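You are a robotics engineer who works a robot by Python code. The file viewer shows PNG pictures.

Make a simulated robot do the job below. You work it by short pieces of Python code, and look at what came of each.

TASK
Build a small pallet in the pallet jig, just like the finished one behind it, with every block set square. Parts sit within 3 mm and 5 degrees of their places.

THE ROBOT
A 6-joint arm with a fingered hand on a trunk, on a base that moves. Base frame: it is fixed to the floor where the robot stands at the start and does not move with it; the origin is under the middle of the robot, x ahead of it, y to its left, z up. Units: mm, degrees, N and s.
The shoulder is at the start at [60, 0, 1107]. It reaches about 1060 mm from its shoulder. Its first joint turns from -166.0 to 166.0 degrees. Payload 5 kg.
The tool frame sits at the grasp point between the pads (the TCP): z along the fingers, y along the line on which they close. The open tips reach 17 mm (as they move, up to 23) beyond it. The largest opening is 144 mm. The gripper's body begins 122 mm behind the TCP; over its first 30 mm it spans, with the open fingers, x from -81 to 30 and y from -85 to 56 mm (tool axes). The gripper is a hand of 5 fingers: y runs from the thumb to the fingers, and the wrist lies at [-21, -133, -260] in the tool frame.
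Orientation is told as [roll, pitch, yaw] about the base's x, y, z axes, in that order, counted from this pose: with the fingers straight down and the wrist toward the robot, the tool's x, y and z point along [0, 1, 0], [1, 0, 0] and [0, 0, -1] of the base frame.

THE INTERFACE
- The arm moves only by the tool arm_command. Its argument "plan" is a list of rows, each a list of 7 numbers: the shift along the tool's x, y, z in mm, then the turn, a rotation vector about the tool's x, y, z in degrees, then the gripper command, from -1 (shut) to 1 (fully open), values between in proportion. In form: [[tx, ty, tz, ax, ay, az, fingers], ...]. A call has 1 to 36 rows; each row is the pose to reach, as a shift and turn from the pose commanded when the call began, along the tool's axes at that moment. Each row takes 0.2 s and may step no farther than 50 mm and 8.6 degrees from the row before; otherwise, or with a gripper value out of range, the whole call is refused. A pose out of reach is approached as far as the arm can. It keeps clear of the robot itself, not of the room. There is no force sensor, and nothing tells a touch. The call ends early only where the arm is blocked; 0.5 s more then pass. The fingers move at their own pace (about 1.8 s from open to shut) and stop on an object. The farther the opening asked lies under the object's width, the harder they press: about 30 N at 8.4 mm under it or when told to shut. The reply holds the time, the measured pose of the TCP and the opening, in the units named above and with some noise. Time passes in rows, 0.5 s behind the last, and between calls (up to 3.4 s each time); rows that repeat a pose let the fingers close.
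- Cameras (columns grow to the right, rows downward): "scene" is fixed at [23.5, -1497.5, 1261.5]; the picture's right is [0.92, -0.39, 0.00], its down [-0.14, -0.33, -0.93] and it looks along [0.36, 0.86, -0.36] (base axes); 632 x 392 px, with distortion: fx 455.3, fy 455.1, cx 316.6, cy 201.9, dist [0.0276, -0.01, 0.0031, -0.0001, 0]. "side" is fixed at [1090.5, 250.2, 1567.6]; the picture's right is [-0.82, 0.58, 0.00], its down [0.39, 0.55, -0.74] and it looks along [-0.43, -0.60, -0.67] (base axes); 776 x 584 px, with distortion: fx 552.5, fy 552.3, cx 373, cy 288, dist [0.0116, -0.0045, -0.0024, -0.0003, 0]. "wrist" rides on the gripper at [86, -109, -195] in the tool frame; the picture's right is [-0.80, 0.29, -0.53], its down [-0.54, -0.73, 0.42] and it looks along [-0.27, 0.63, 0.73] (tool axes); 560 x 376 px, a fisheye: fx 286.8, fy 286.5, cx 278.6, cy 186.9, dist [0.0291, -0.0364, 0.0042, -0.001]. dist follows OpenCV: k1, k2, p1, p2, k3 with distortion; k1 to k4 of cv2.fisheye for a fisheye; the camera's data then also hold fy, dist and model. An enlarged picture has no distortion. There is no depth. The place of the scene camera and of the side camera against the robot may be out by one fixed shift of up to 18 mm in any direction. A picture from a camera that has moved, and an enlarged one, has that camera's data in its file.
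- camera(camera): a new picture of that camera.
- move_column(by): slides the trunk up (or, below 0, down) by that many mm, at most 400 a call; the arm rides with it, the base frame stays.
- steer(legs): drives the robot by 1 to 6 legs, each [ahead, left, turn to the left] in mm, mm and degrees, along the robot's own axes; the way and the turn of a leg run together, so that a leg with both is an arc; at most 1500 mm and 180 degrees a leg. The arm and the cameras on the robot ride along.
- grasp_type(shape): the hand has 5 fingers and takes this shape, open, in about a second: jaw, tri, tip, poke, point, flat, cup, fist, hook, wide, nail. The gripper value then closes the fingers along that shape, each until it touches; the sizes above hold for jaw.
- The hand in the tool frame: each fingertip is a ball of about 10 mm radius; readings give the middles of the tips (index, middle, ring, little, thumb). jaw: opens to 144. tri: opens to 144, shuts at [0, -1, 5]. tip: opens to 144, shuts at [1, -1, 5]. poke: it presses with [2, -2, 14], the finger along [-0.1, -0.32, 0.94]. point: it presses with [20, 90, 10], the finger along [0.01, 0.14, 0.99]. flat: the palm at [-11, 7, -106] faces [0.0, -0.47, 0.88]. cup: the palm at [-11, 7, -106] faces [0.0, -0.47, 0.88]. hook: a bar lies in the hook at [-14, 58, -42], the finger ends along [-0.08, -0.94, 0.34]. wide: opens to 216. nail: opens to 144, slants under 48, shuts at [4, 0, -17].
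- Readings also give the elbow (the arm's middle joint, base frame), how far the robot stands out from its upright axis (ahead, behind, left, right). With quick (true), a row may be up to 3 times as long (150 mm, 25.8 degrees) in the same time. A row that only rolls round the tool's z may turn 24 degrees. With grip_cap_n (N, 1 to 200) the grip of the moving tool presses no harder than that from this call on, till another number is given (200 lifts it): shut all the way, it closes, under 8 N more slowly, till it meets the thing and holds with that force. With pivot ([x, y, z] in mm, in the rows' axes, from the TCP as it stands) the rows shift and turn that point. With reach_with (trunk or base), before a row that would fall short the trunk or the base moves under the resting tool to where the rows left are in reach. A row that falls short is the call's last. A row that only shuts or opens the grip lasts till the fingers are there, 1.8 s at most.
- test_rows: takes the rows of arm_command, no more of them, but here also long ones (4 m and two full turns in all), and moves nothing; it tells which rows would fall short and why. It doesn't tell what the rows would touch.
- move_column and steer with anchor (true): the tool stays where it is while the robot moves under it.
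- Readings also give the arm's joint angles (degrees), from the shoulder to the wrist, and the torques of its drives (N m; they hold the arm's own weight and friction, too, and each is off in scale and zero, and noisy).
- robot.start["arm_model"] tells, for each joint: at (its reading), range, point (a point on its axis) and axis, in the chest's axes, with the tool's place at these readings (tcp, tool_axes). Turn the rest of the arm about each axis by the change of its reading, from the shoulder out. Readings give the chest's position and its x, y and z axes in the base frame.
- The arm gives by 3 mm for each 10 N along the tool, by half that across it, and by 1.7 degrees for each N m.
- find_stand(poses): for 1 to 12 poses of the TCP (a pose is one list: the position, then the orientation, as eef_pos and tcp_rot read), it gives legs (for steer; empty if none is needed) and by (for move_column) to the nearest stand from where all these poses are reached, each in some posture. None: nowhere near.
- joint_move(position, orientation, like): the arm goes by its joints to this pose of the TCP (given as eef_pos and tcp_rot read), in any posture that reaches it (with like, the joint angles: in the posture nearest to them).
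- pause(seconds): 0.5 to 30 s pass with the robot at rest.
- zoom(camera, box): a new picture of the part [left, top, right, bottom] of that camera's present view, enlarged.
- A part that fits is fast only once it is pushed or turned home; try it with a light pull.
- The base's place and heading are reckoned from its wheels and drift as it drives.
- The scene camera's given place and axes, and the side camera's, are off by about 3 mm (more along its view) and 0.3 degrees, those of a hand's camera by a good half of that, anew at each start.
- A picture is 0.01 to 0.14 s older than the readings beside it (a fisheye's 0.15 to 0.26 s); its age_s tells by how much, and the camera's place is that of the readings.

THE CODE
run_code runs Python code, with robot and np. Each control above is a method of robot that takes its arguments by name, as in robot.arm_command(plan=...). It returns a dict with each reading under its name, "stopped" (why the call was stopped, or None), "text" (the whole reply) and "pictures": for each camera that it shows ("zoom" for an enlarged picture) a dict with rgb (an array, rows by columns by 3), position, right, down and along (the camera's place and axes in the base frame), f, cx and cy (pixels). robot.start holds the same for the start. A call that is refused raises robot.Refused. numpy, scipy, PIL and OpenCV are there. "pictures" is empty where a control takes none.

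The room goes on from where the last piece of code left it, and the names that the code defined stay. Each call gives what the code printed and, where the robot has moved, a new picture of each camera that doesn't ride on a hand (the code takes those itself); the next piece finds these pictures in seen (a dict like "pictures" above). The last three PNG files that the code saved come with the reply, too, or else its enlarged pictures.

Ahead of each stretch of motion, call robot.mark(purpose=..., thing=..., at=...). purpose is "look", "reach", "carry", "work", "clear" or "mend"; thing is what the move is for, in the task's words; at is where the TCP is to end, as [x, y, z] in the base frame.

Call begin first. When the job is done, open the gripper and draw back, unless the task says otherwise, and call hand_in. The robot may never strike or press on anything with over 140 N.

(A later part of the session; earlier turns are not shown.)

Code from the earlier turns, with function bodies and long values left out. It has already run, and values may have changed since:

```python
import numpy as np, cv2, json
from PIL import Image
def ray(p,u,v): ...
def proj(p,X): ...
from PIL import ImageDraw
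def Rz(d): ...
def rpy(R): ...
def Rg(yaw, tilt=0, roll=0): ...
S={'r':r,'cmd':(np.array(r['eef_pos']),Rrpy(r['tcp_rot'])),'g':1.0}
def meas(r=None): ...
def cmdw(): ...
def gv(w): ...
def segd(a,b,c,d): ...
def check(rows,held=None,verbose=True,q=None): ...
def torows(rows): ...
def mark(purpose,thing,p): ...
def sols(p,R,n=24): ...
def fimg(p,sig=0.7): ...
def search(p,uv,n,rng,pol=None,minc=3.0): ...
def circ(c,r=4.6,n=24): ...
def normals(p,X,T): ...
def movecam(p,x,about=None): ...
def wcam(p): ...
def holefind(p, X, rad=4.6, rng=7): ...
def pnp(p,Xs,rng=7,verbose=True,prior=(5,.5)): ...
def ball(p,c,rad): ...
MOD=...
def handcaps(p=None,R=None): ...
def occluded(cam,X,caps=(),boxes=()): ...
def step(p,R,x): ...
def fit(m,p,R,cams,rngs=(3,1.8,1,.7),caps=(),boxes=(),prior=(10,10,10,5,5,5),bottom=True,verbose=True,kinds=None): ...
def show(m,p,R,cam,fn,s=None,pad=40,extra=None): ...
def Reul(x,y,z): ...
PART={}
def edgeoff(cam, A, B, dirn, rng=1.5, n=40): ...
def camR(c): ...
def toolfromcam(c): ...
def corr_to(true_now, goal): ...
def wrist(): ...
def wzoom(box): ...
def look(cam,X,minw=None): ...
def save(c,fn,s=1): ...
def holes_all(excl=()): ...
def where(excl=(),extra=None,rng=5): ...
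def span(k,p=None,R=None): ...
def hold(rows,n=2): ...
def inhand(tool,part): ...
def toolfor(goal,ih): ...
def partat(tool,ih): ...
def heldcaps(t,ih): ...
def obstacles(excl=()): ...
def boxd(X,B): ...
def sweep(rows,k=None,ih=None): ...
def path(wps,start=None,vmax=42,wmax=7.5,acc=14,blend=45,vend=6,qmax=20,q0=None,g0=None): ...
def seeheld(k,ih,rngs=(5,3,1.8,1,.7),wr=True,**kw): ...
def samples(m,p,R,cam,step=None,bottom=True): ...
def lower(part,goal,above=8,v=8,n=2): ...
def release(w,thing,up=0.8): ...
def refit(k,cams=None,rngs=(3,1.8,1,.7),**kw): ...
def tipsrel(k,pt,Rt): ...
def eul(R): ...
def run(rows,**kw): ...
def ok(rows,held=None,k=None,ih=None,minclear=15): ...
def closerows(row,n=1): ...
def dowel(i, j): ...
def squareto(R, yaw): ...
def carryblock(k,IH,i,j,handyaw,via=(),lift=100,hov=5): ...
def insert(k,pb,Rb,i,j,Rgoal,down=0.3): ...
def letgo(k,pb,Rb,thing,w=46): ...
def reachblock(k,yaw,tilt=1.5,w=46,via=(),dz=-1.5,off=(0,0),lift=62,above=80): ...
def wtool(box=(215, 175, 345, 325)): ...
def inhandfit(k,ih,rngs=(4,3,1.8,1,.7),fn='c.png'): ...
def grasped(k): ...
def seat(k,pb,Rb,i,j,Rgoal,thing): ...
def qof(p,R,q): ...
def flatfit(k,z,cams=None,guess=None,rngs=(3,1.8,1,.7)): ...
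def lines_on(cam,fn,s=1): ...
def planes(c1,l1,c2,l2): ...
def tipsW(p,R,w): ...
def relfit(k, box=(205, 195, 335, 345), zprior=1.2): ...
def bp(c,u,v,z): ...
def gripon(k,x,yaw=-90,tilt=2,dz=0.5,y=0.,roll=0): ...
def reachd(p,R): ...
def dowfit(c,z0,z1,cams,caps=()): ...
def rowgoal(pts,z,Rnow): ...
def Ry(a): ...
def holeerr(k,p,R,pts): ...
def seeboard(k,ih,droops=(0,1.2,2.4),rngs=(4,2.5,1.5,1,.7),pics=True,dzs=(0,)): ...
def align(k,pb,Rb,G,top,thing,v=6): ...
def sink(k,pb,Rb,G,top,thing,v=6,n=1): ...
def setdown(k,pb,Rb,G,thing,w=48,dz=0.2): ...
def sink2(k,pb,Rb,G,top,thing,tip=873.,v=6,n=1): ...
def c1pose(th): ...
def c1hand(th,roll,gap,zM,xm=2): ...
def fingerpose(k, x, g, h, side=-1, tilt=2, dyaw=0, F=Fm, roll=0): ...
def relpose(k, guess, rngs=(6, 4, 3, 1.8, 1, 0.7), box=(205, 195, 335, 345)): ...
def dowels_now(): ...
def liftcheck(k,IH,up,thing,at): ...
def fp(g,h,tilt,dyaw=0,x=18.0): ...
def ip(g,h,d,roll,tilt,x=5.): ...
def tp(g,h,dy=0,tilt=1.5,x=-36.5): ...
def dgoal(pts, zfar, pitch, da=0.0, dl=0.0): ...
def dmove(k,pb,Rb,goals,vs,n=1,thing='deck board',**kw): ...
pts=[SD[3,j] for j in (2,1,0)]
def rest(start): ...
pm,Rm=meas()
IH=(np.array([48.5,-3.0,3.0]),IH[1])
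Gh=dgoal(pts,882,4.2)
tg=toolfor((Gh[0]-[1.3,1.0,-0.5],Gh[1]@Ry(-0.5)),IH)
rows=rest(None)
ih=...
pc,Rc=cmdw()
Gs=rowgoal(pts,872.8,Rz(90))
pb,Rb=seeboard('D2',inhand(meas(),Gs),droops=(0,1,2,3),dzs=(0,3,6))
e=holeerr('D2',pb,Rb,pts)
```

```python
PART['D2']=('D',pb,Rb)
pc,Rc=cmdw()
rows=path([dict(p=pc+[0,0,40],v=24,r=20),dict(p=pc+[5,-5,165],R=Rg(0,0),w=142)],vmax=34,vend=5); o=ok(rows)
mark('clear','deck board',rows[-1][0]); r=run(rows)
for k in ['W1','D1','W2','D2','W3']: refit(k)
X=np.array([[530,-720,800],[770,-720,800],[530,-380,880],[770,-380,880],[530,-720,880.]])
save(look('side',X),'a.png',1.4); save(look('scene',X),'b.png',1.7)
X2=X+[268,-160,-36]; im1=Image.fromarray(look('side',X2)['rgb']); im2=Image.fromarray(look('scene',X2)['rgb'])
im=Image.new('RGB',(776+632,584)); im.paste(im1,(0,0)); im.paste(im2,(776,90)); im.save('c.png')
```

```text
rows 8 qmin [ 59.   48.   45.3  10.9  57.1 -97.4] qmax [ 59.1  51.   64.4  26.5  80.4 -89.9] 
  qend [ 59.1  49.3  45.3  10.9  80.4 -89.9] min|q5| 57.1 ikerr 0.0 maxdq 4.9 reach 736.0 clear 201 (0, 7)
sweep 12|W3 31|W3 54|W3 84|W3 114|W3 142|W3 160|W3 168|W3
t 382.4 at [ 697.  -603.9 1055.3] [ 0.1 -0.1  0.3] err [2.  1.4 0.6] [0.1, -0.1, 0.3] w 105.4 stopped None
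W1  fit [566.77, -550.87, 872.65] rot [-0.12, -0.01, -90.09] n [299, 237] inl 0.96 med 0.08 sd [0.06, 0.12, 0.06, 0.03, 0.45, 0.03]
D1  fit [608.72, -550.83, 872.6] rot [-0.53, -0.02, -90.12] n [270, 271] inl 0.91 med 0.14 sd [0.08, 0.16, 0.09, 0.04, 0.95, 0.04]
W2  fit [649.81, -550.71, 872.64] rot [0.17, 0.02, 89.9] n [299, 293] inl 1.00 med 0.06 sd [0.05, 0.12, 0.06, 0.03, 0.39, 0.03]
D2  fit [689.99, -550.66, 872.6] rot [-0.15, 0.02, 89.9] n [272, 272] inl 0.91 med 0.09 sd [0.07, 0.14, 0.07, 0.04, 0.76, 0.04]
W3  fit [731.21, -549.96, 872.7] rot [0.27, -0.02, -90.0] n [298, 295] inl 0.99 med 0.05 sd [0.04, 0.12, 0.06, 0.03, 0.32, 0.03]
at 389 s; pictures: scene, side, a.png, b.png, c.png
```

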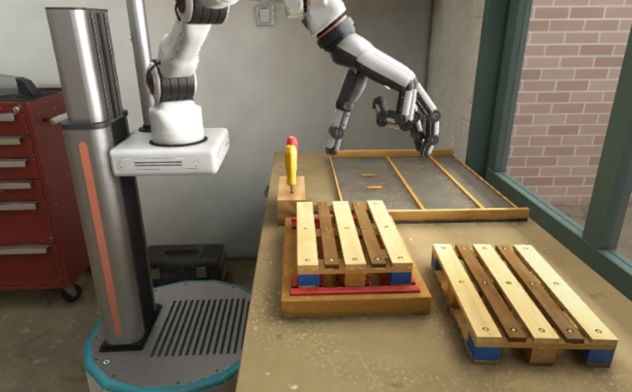

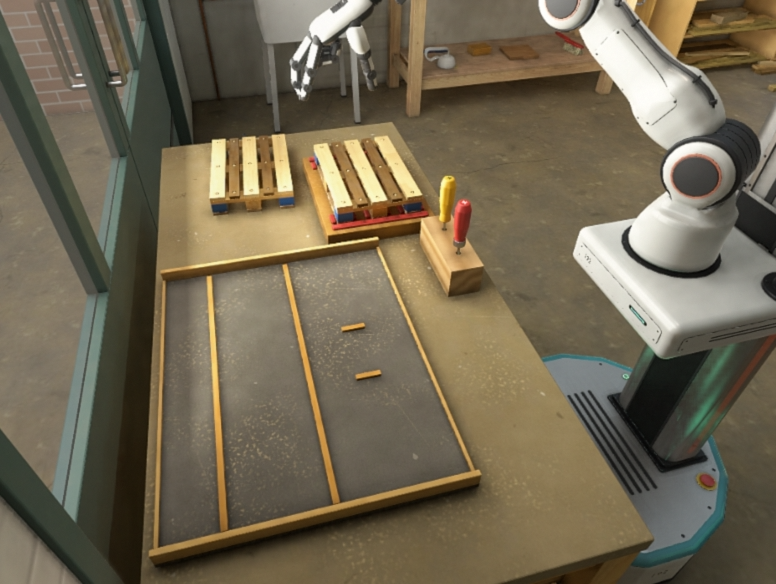

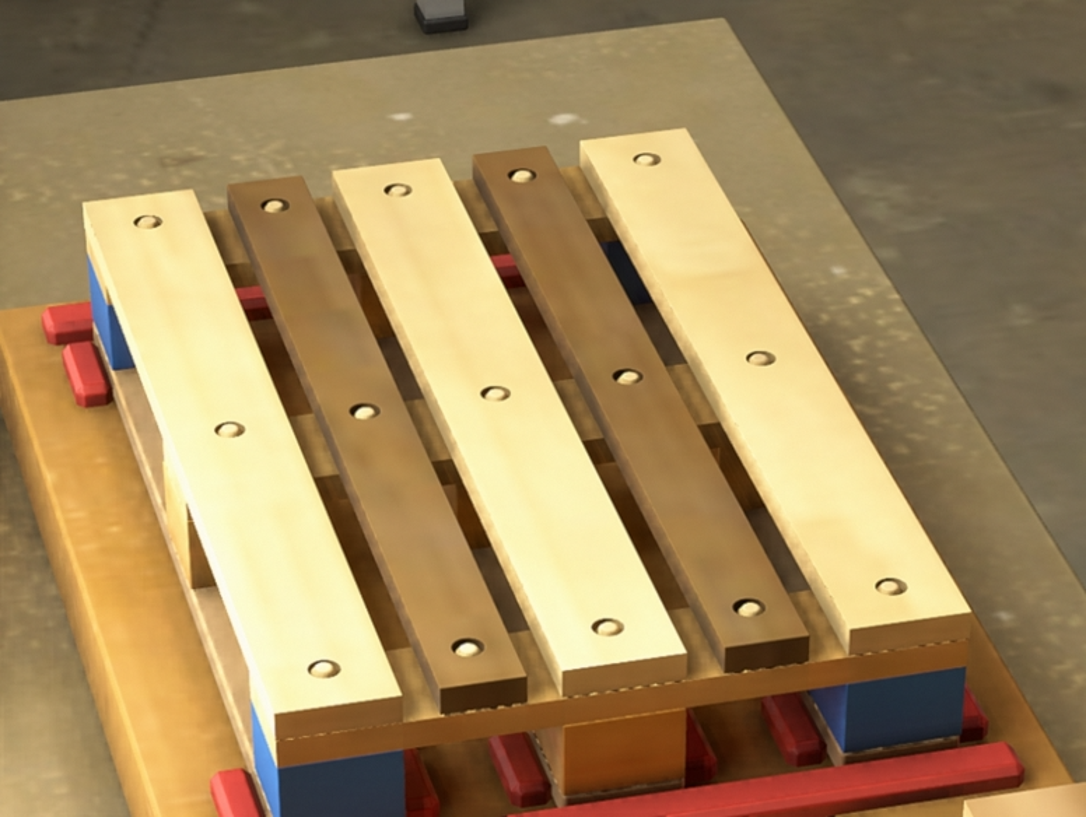

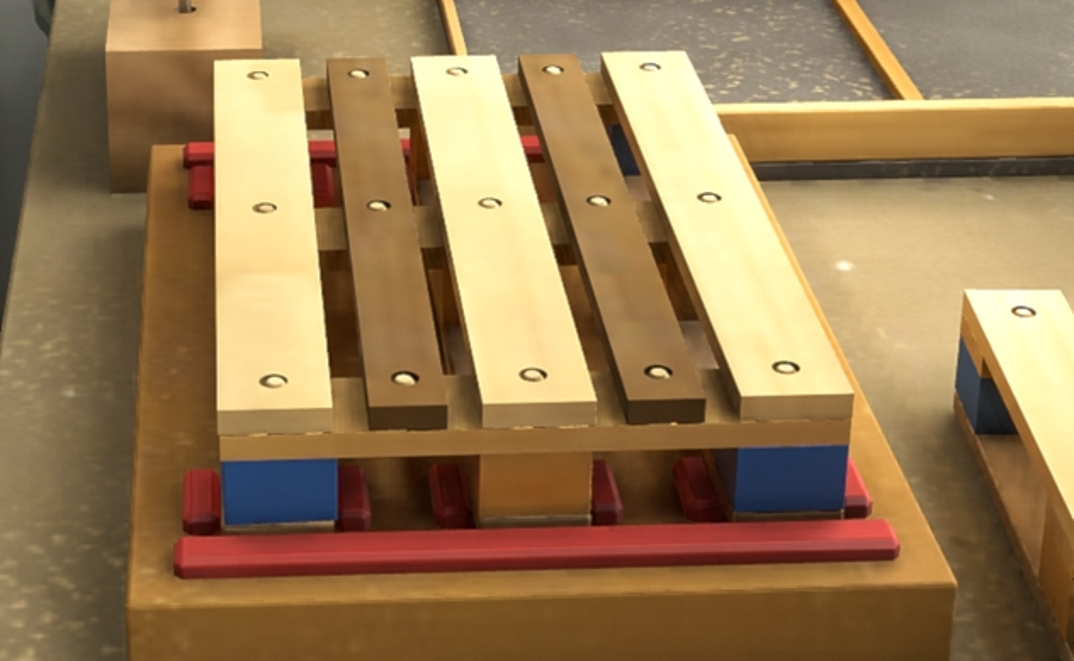

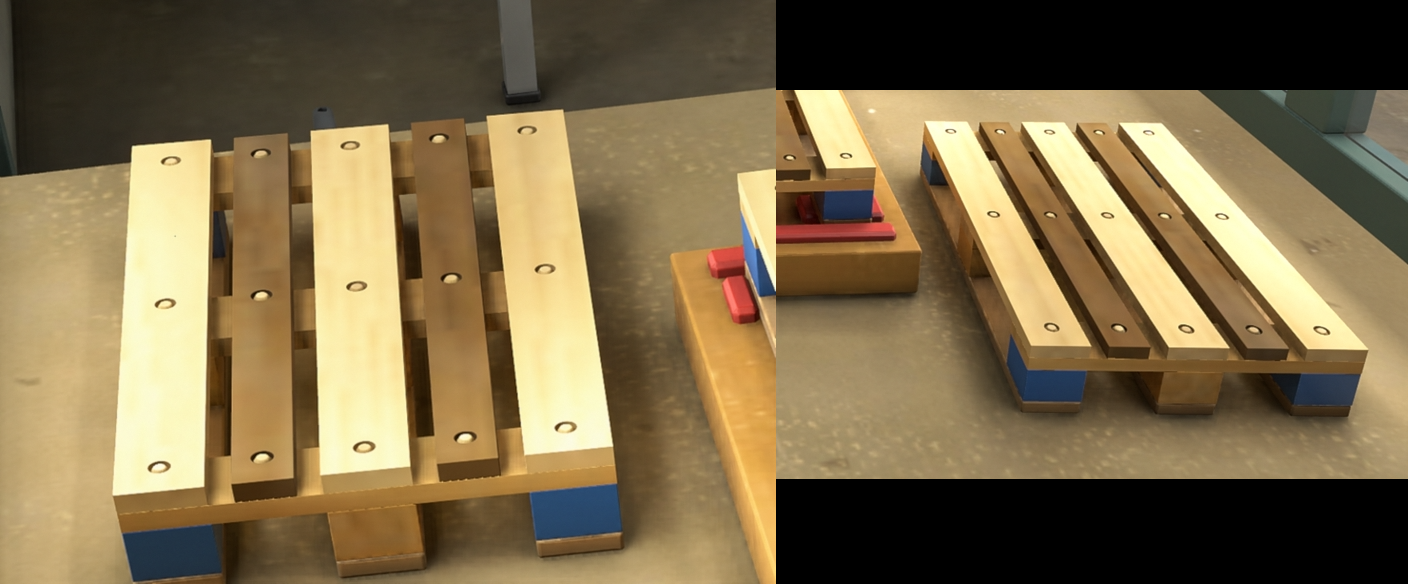

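```python
for k in ['C1','C3','C2']:
    try: flatfit(k,863.8,rngs=(1.5,1,.7))
    except Exception as ex: print(k,ex)
ims=[]
for k in ['B3','K4','B1','K1','K2','K5','B2','K3','B4']:
    o_=PART[k]
    try:
        c=flatfit(k,854.6,rngs=(2,1.3,.8)); print('    yaw off square',round((eul(PART[k][2])[2]+45)%90-45,2),'shift',(PART[k][1]-o_[1])[:2].round(1))
        ims.append([show(MOD['K'],*PART[k][1:],cc,None,pad=40).resize((300,280)) for cc in c])
    except Exception as ex: print(k,ex); PART[k]=o_
for n,fn in ((0,'a.png'),(1,'b.png')):
    im=Image.new('RGB',(900,840))
    for i,pair in enumerate(ims): im.paste(pair[n],(300*(i%3),280*(i//3)))
    im.save(fn)
save(wrist(),'c.png',2)
```

```text
C1  fit [649.47, -418.5, 863.79] rot [-0.0, 0.0, 0.2] n [124, 39] inl 0.91 med 0.06 sd [0.19, 0.19, 0.07, 0.03, 0.03, 0.23]
C3  fit [649.16, -550.38, 863.8] rot [-0.0, -0.0, 0.25] n [50, 38] inl 0.99 med 0.07 sd [0.27, 0.21, 0.05, 0.03, 0.03, 0.28]
C2  fit [649.07, -682.7, 863.81] rot [-0.0, -0.0, 0.11] n [52, 110] inl 0.96 med 0.06 sd [0.2, 0.17, 0.06, 0.03, 0.03, 0.19]
B3  fit [567.93, -418.92, 854.6] rot [0.0, -0.0, -87.52] n [62] inl 1.00 med 0.10 sd [0.37, 0.39, 0.06, 0.03, 0.03, 1.08]
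    yaw off square 2.48 shift [-0.3  0.2]
K4  fit [650.08, -417.97, 854.6] rot [0.0, -0.0, 0.39] n [62, 29] inl 1.00 med 0.10 sd [0.22, 0.28, 0.06, 0.03, 0.03, 0.68]
    yaw off square 0.39 shift [-0.5  0.1]
B1  fit [731.16, -418.36, 854.6] rot [-0.0, 0.0, 0.21] n [71, 6] inl 1.00 med 0.05 sd [0.16, 0.26, 0.06, 0.03, 0.03, 0.51]
    yaw off square 0.21 shift [-0.3  0.2]
K1  fit [567.67, -551.62, 854.6] rot [-0.0, -0.0, -0.08] n [2] inl 1.00 med 0.01 sd [18.0, 2.03, 0.06, 0.03, 0.03, 17.7]
    yaw off square -0.08 shift [-0.  0.]
K2  fit [648.75, -550.97, 854.6] rot [-0.0, -0.0, -88.95] n [7, 28] inl 0.91 med 0.09 sd [0.29, 1.19, 0.06, 0.03, 0.03, 0.71]
    yaw off square 1.05 shift [-0.9  0.2]
K5  fit [731.5, -549.95, 854.6] rot [-0.0, -0.0, 2.0] n [47, 4] inl 0.76 med 0.14 sd [0.25, 1.02, 0.06, 0.03, 0.03, 0.81]
    yaw off square 2.0 shift [0.1 0. ]
B2  fit [567.47, -682.58, 854.6] rot [-0.0, 0.0, -88.18] n [5, 63] inl 0.94 med 0.12 sd [0.28, 0.42, 0.06, 0.03, 0.03, 0.96]
    yaw off square 1.82 shift [-0.7 -0.2]
K3  fit [648.91, -682.16, 854.6] rot [-0.0, 0.0, -89.52] n [4, 62] inl 0.98 med 0.08 sd [0.26, 0.34, 0.06, 0.03, 0.03, 0.78]
    yaw off square 0.48 shift [-0.5  0.1]
B4  fit [730.82, -682.64, 854.6] rot [-0.0, -0.0, -89.42] n [35, 63] inl 0.99 med 0.05 sd [0.14, 0.29, 0.06, 0.03, 0.03, 0.39]
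    yaw off square 0.58 shift [0.3 0.2]
at 401 s; pictures: a.png, b.png, c.png
```

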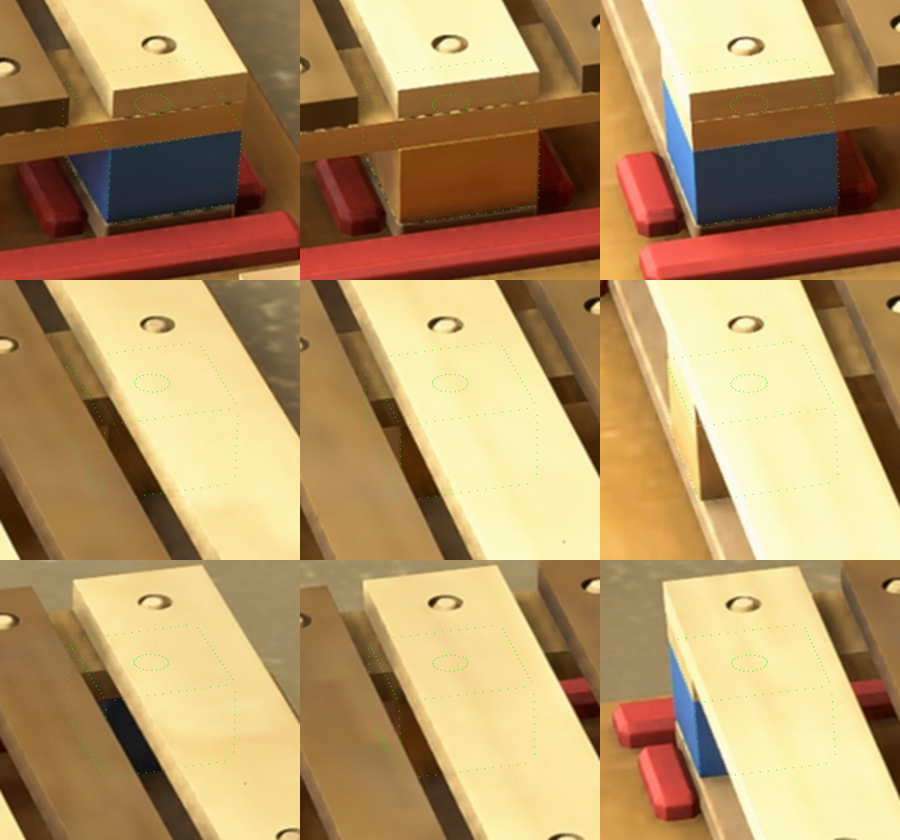

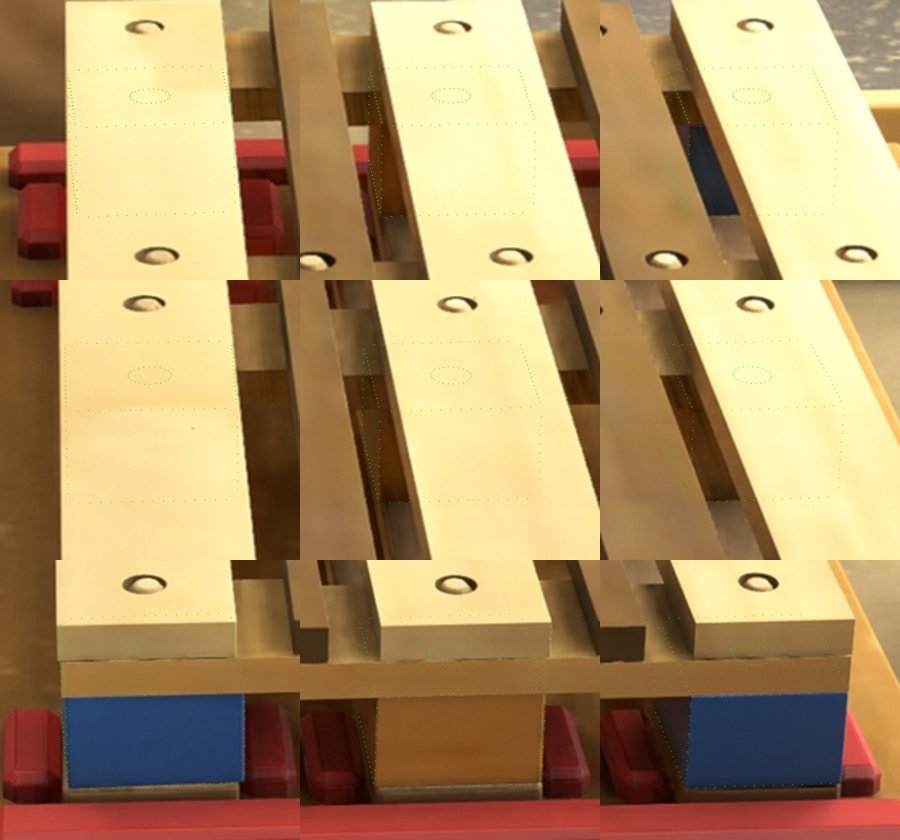

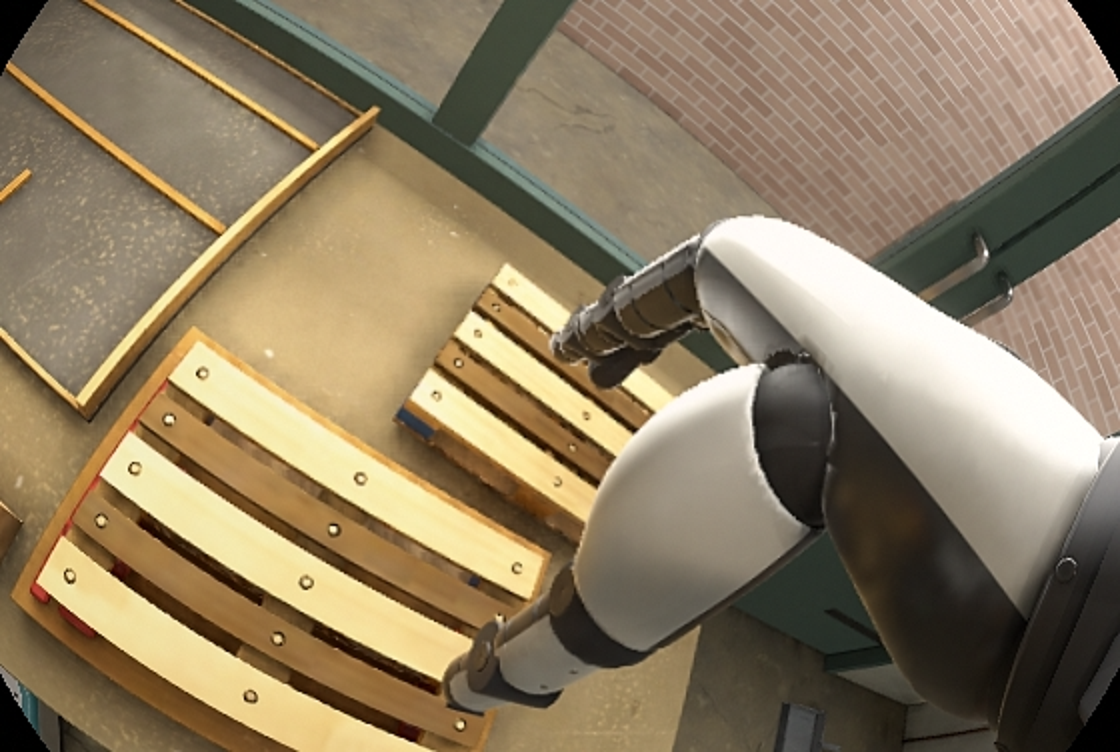

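```python
t_,pk,Rk=PART['K1']; pk=np.array([567.7,-551.3,854.6])
zs=look('side',span('K1'),minw=110)
def edges(yaw):
    R=Rz(yaw); c=lambda x,y,z:pk+R@[x*17.97,y*17.97,z]
    return [proj(zs,np.array([c(1,1,0),c(1,1,-23.4)])),proj(zs,np.array([c(1,-1,-23.4),c(1,1,-23.4),c(-1,1,-23.4)]))]
uv=proj(zs,np.array([pk+[18,18,-12]]))[0]; l,t=int(uv[0]-70),int(uv[1]-90); s=5
base=Image.fromarray(zs['rgb']).crop((l,t,l+140,t+170)).resize((140*s,170*s),Image.BICUBIC).point(lambda v:min(255,int(255*(v/160)**.7)))
im2=base.copy(); d=ImageDraw.Draw(im2)
for yaw,col in ((0,(0,255,0)),(5,(255,0,0)),(-5,(0,120,255))):
    for L in edges(yaw): d.line([((u+.5-l)*s,(v+.5-t)*s) for u,v in L],fill=col)
im=Image.new('RGB',(1400,850)); im.paste(base,(0,0)); im.paste(im2,(700,0)); im.save('a.png')
flatfit('B3',854.6,cams=[look('side',span('B3'))],rngs=(1.5,1,.8)); flatfit('B2',854.6,cams=[look('scene',span('B2'))],rngs=(1.5,1,.8))
```

```text
B3  fit [567.87, -418.96, 854.6] rot [0.0, -0.0, -87.61] n [62] inl 1.00 med 0.10 sd [0.4, 0.39, 0.06, 0.03, 0.03, 1.11]
B2  fit [567.56, -682.63, 854.6] rot [-0.0, 0.0, -88.42] n [63] inl 0.95 med 0.11 sd [0.37, 0.42, 0.06, 0.03, 0.03, 1.35]
at 404 s; pictures: a.png
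```

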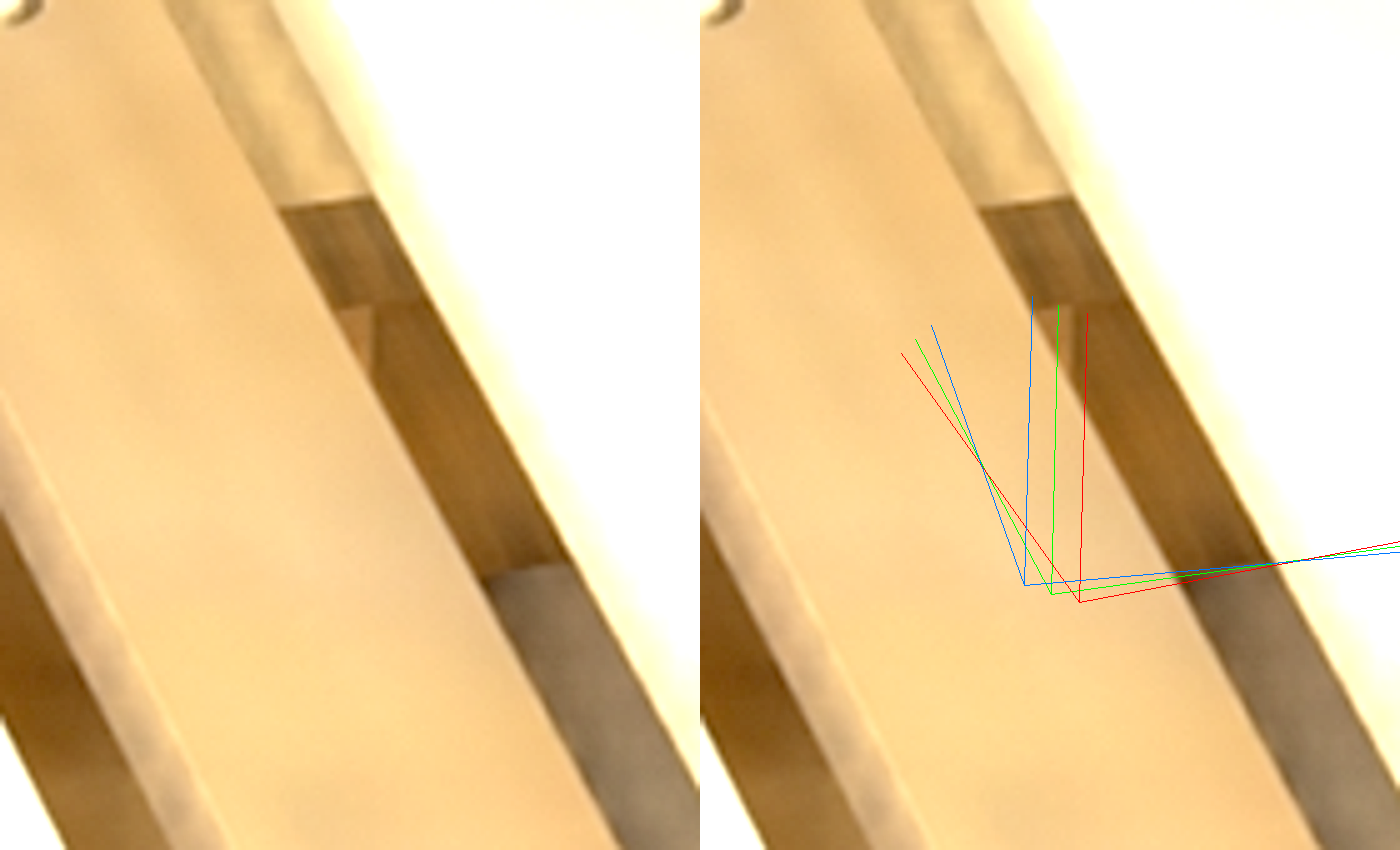

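```python
def edgepts(cam,X,T,rng):
    uv,n=normals(cam,X,T); t,ok_,mag=search(cam,uv,n,rng,None,minc=1.0); return uv+n*t[:,None],n,ok_,mag
res=[]
for rep in range(3):
    zs=look('side',span('K1')+[rep*3,0,0])
    c0=np.array([567.7+17.97-.8,-551.3+17.97,0])
    X1=np.array([c0+[0,0,z] for z in np.linspace(849.8,853.2,6)]); q1,n1,o1,m1=edgepts(zs,X1,np.tile([0,0,1.],(6,1)),2.5)
    X2=np.array([[a_,-551.3+17.97,831.2] for a_ in np.linspace(574.6,577.8,8)]); q2,n2,o2,m2=edgepts(zs,X2,np.tile([1.,0,0],(8,1)),3)
    Pb=np.array([bp(zs,*q,831.2) for q in q2]); Pa=[]
    for q in q1:
        o,d=ray(zs,*q); Pa.append(o+d*(c0[1]+.3-o[1])/d[1])
    Pa=np.array(Pa); print('corner a',Pa[:,0].round(2).tolist(),'| edge b',Pb[:,1].round(2).tolist())
    res.append((np.median(Pa[:,0]),np.median(Pb[:,1]),Pb[:,0].mean()))
print(np.mean(res,0))
X=np.array([[560,-560,873],[575,-540,873.]]); cams=[look('side',X),look('scene',X)]
im=Image.new('RGB',(1200,600))
for n,c in enumerate(cams):
    uv=proj(c,np.array([[567.5,-551,872.8]]))[0]; l,t=int(uv[0]-30),int(uv[1]-30)
    cr=Image.fromarray(c['rgb']).crop((l,t,l+60,t+60)).resize((600,600),Image.BICUBIC); d=ImageDraw.Draw(cr)
    for cc,col,rad,z in (((567.7,-551.0),(255,0,0),2.4,873.0),(PART['W1'][1][:2],(0,255,0),4.6,872.65)):
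        for u,v in proj(c,np.array([[cc[0]+rad*np.cos(a),cc[1]+rad*np.sin(a),z] for a in np.linspace(0,6.28,30)])): x,y=(u+.5-l)*10,(v+.5-t)*10; d.ellipse([x-2,y-2,x+2,y+2],fill=col)
    im.paste(cr,(600*n,0))
im.save('a.png')
```

```text
corner a [585.46, 585.96, 584.86, 584.84, 584.84, 584.84] | edge b [-533.48, -533.71, -533.8, -531.14, -533.97, -534.75, -535.53, -531.83]
corner a [585.59, 586.0, 584.69, 584.7, 584.69, 584.66] | edge b [-533.42, -533.78, -531.09, -531.92, -532.83, -533.95, -535.63, -531.5]
corner a [585.47, 585.94, 584.78, 584.76, 584.77, 584.8] | edge b [-532.89, -534.17, -531.09, -531.54, -532.18, -534.16, -535.57, -535.67]
[ 584.8 -533.5  576.2]
at 407 s; pictures: a.png
```

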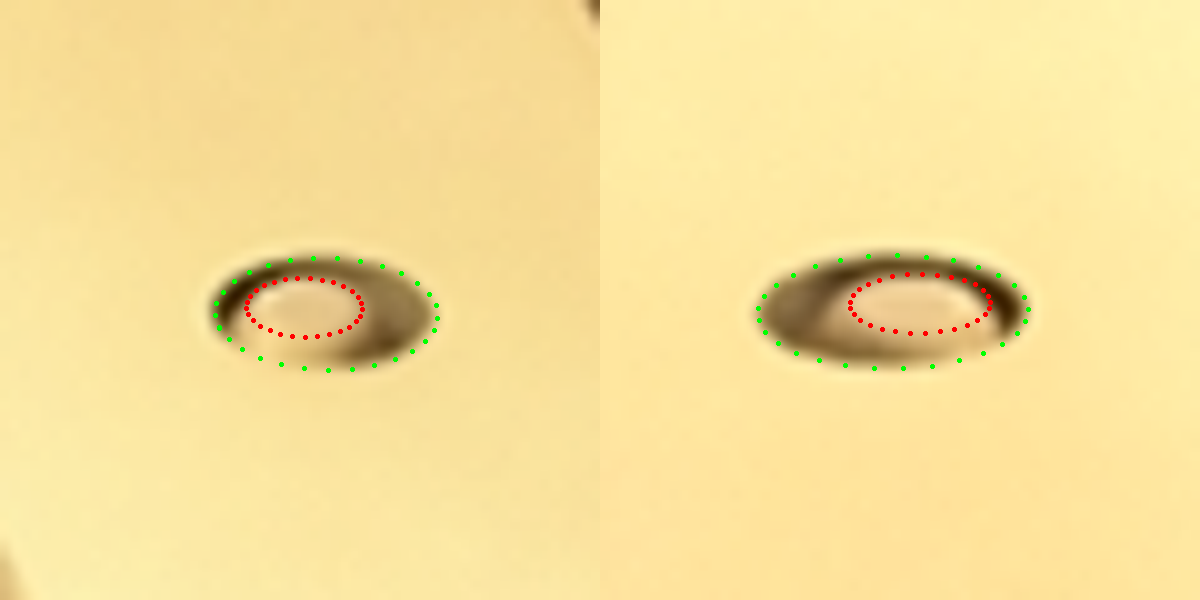

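Request:
hand_in()

```text
Handed in.
```

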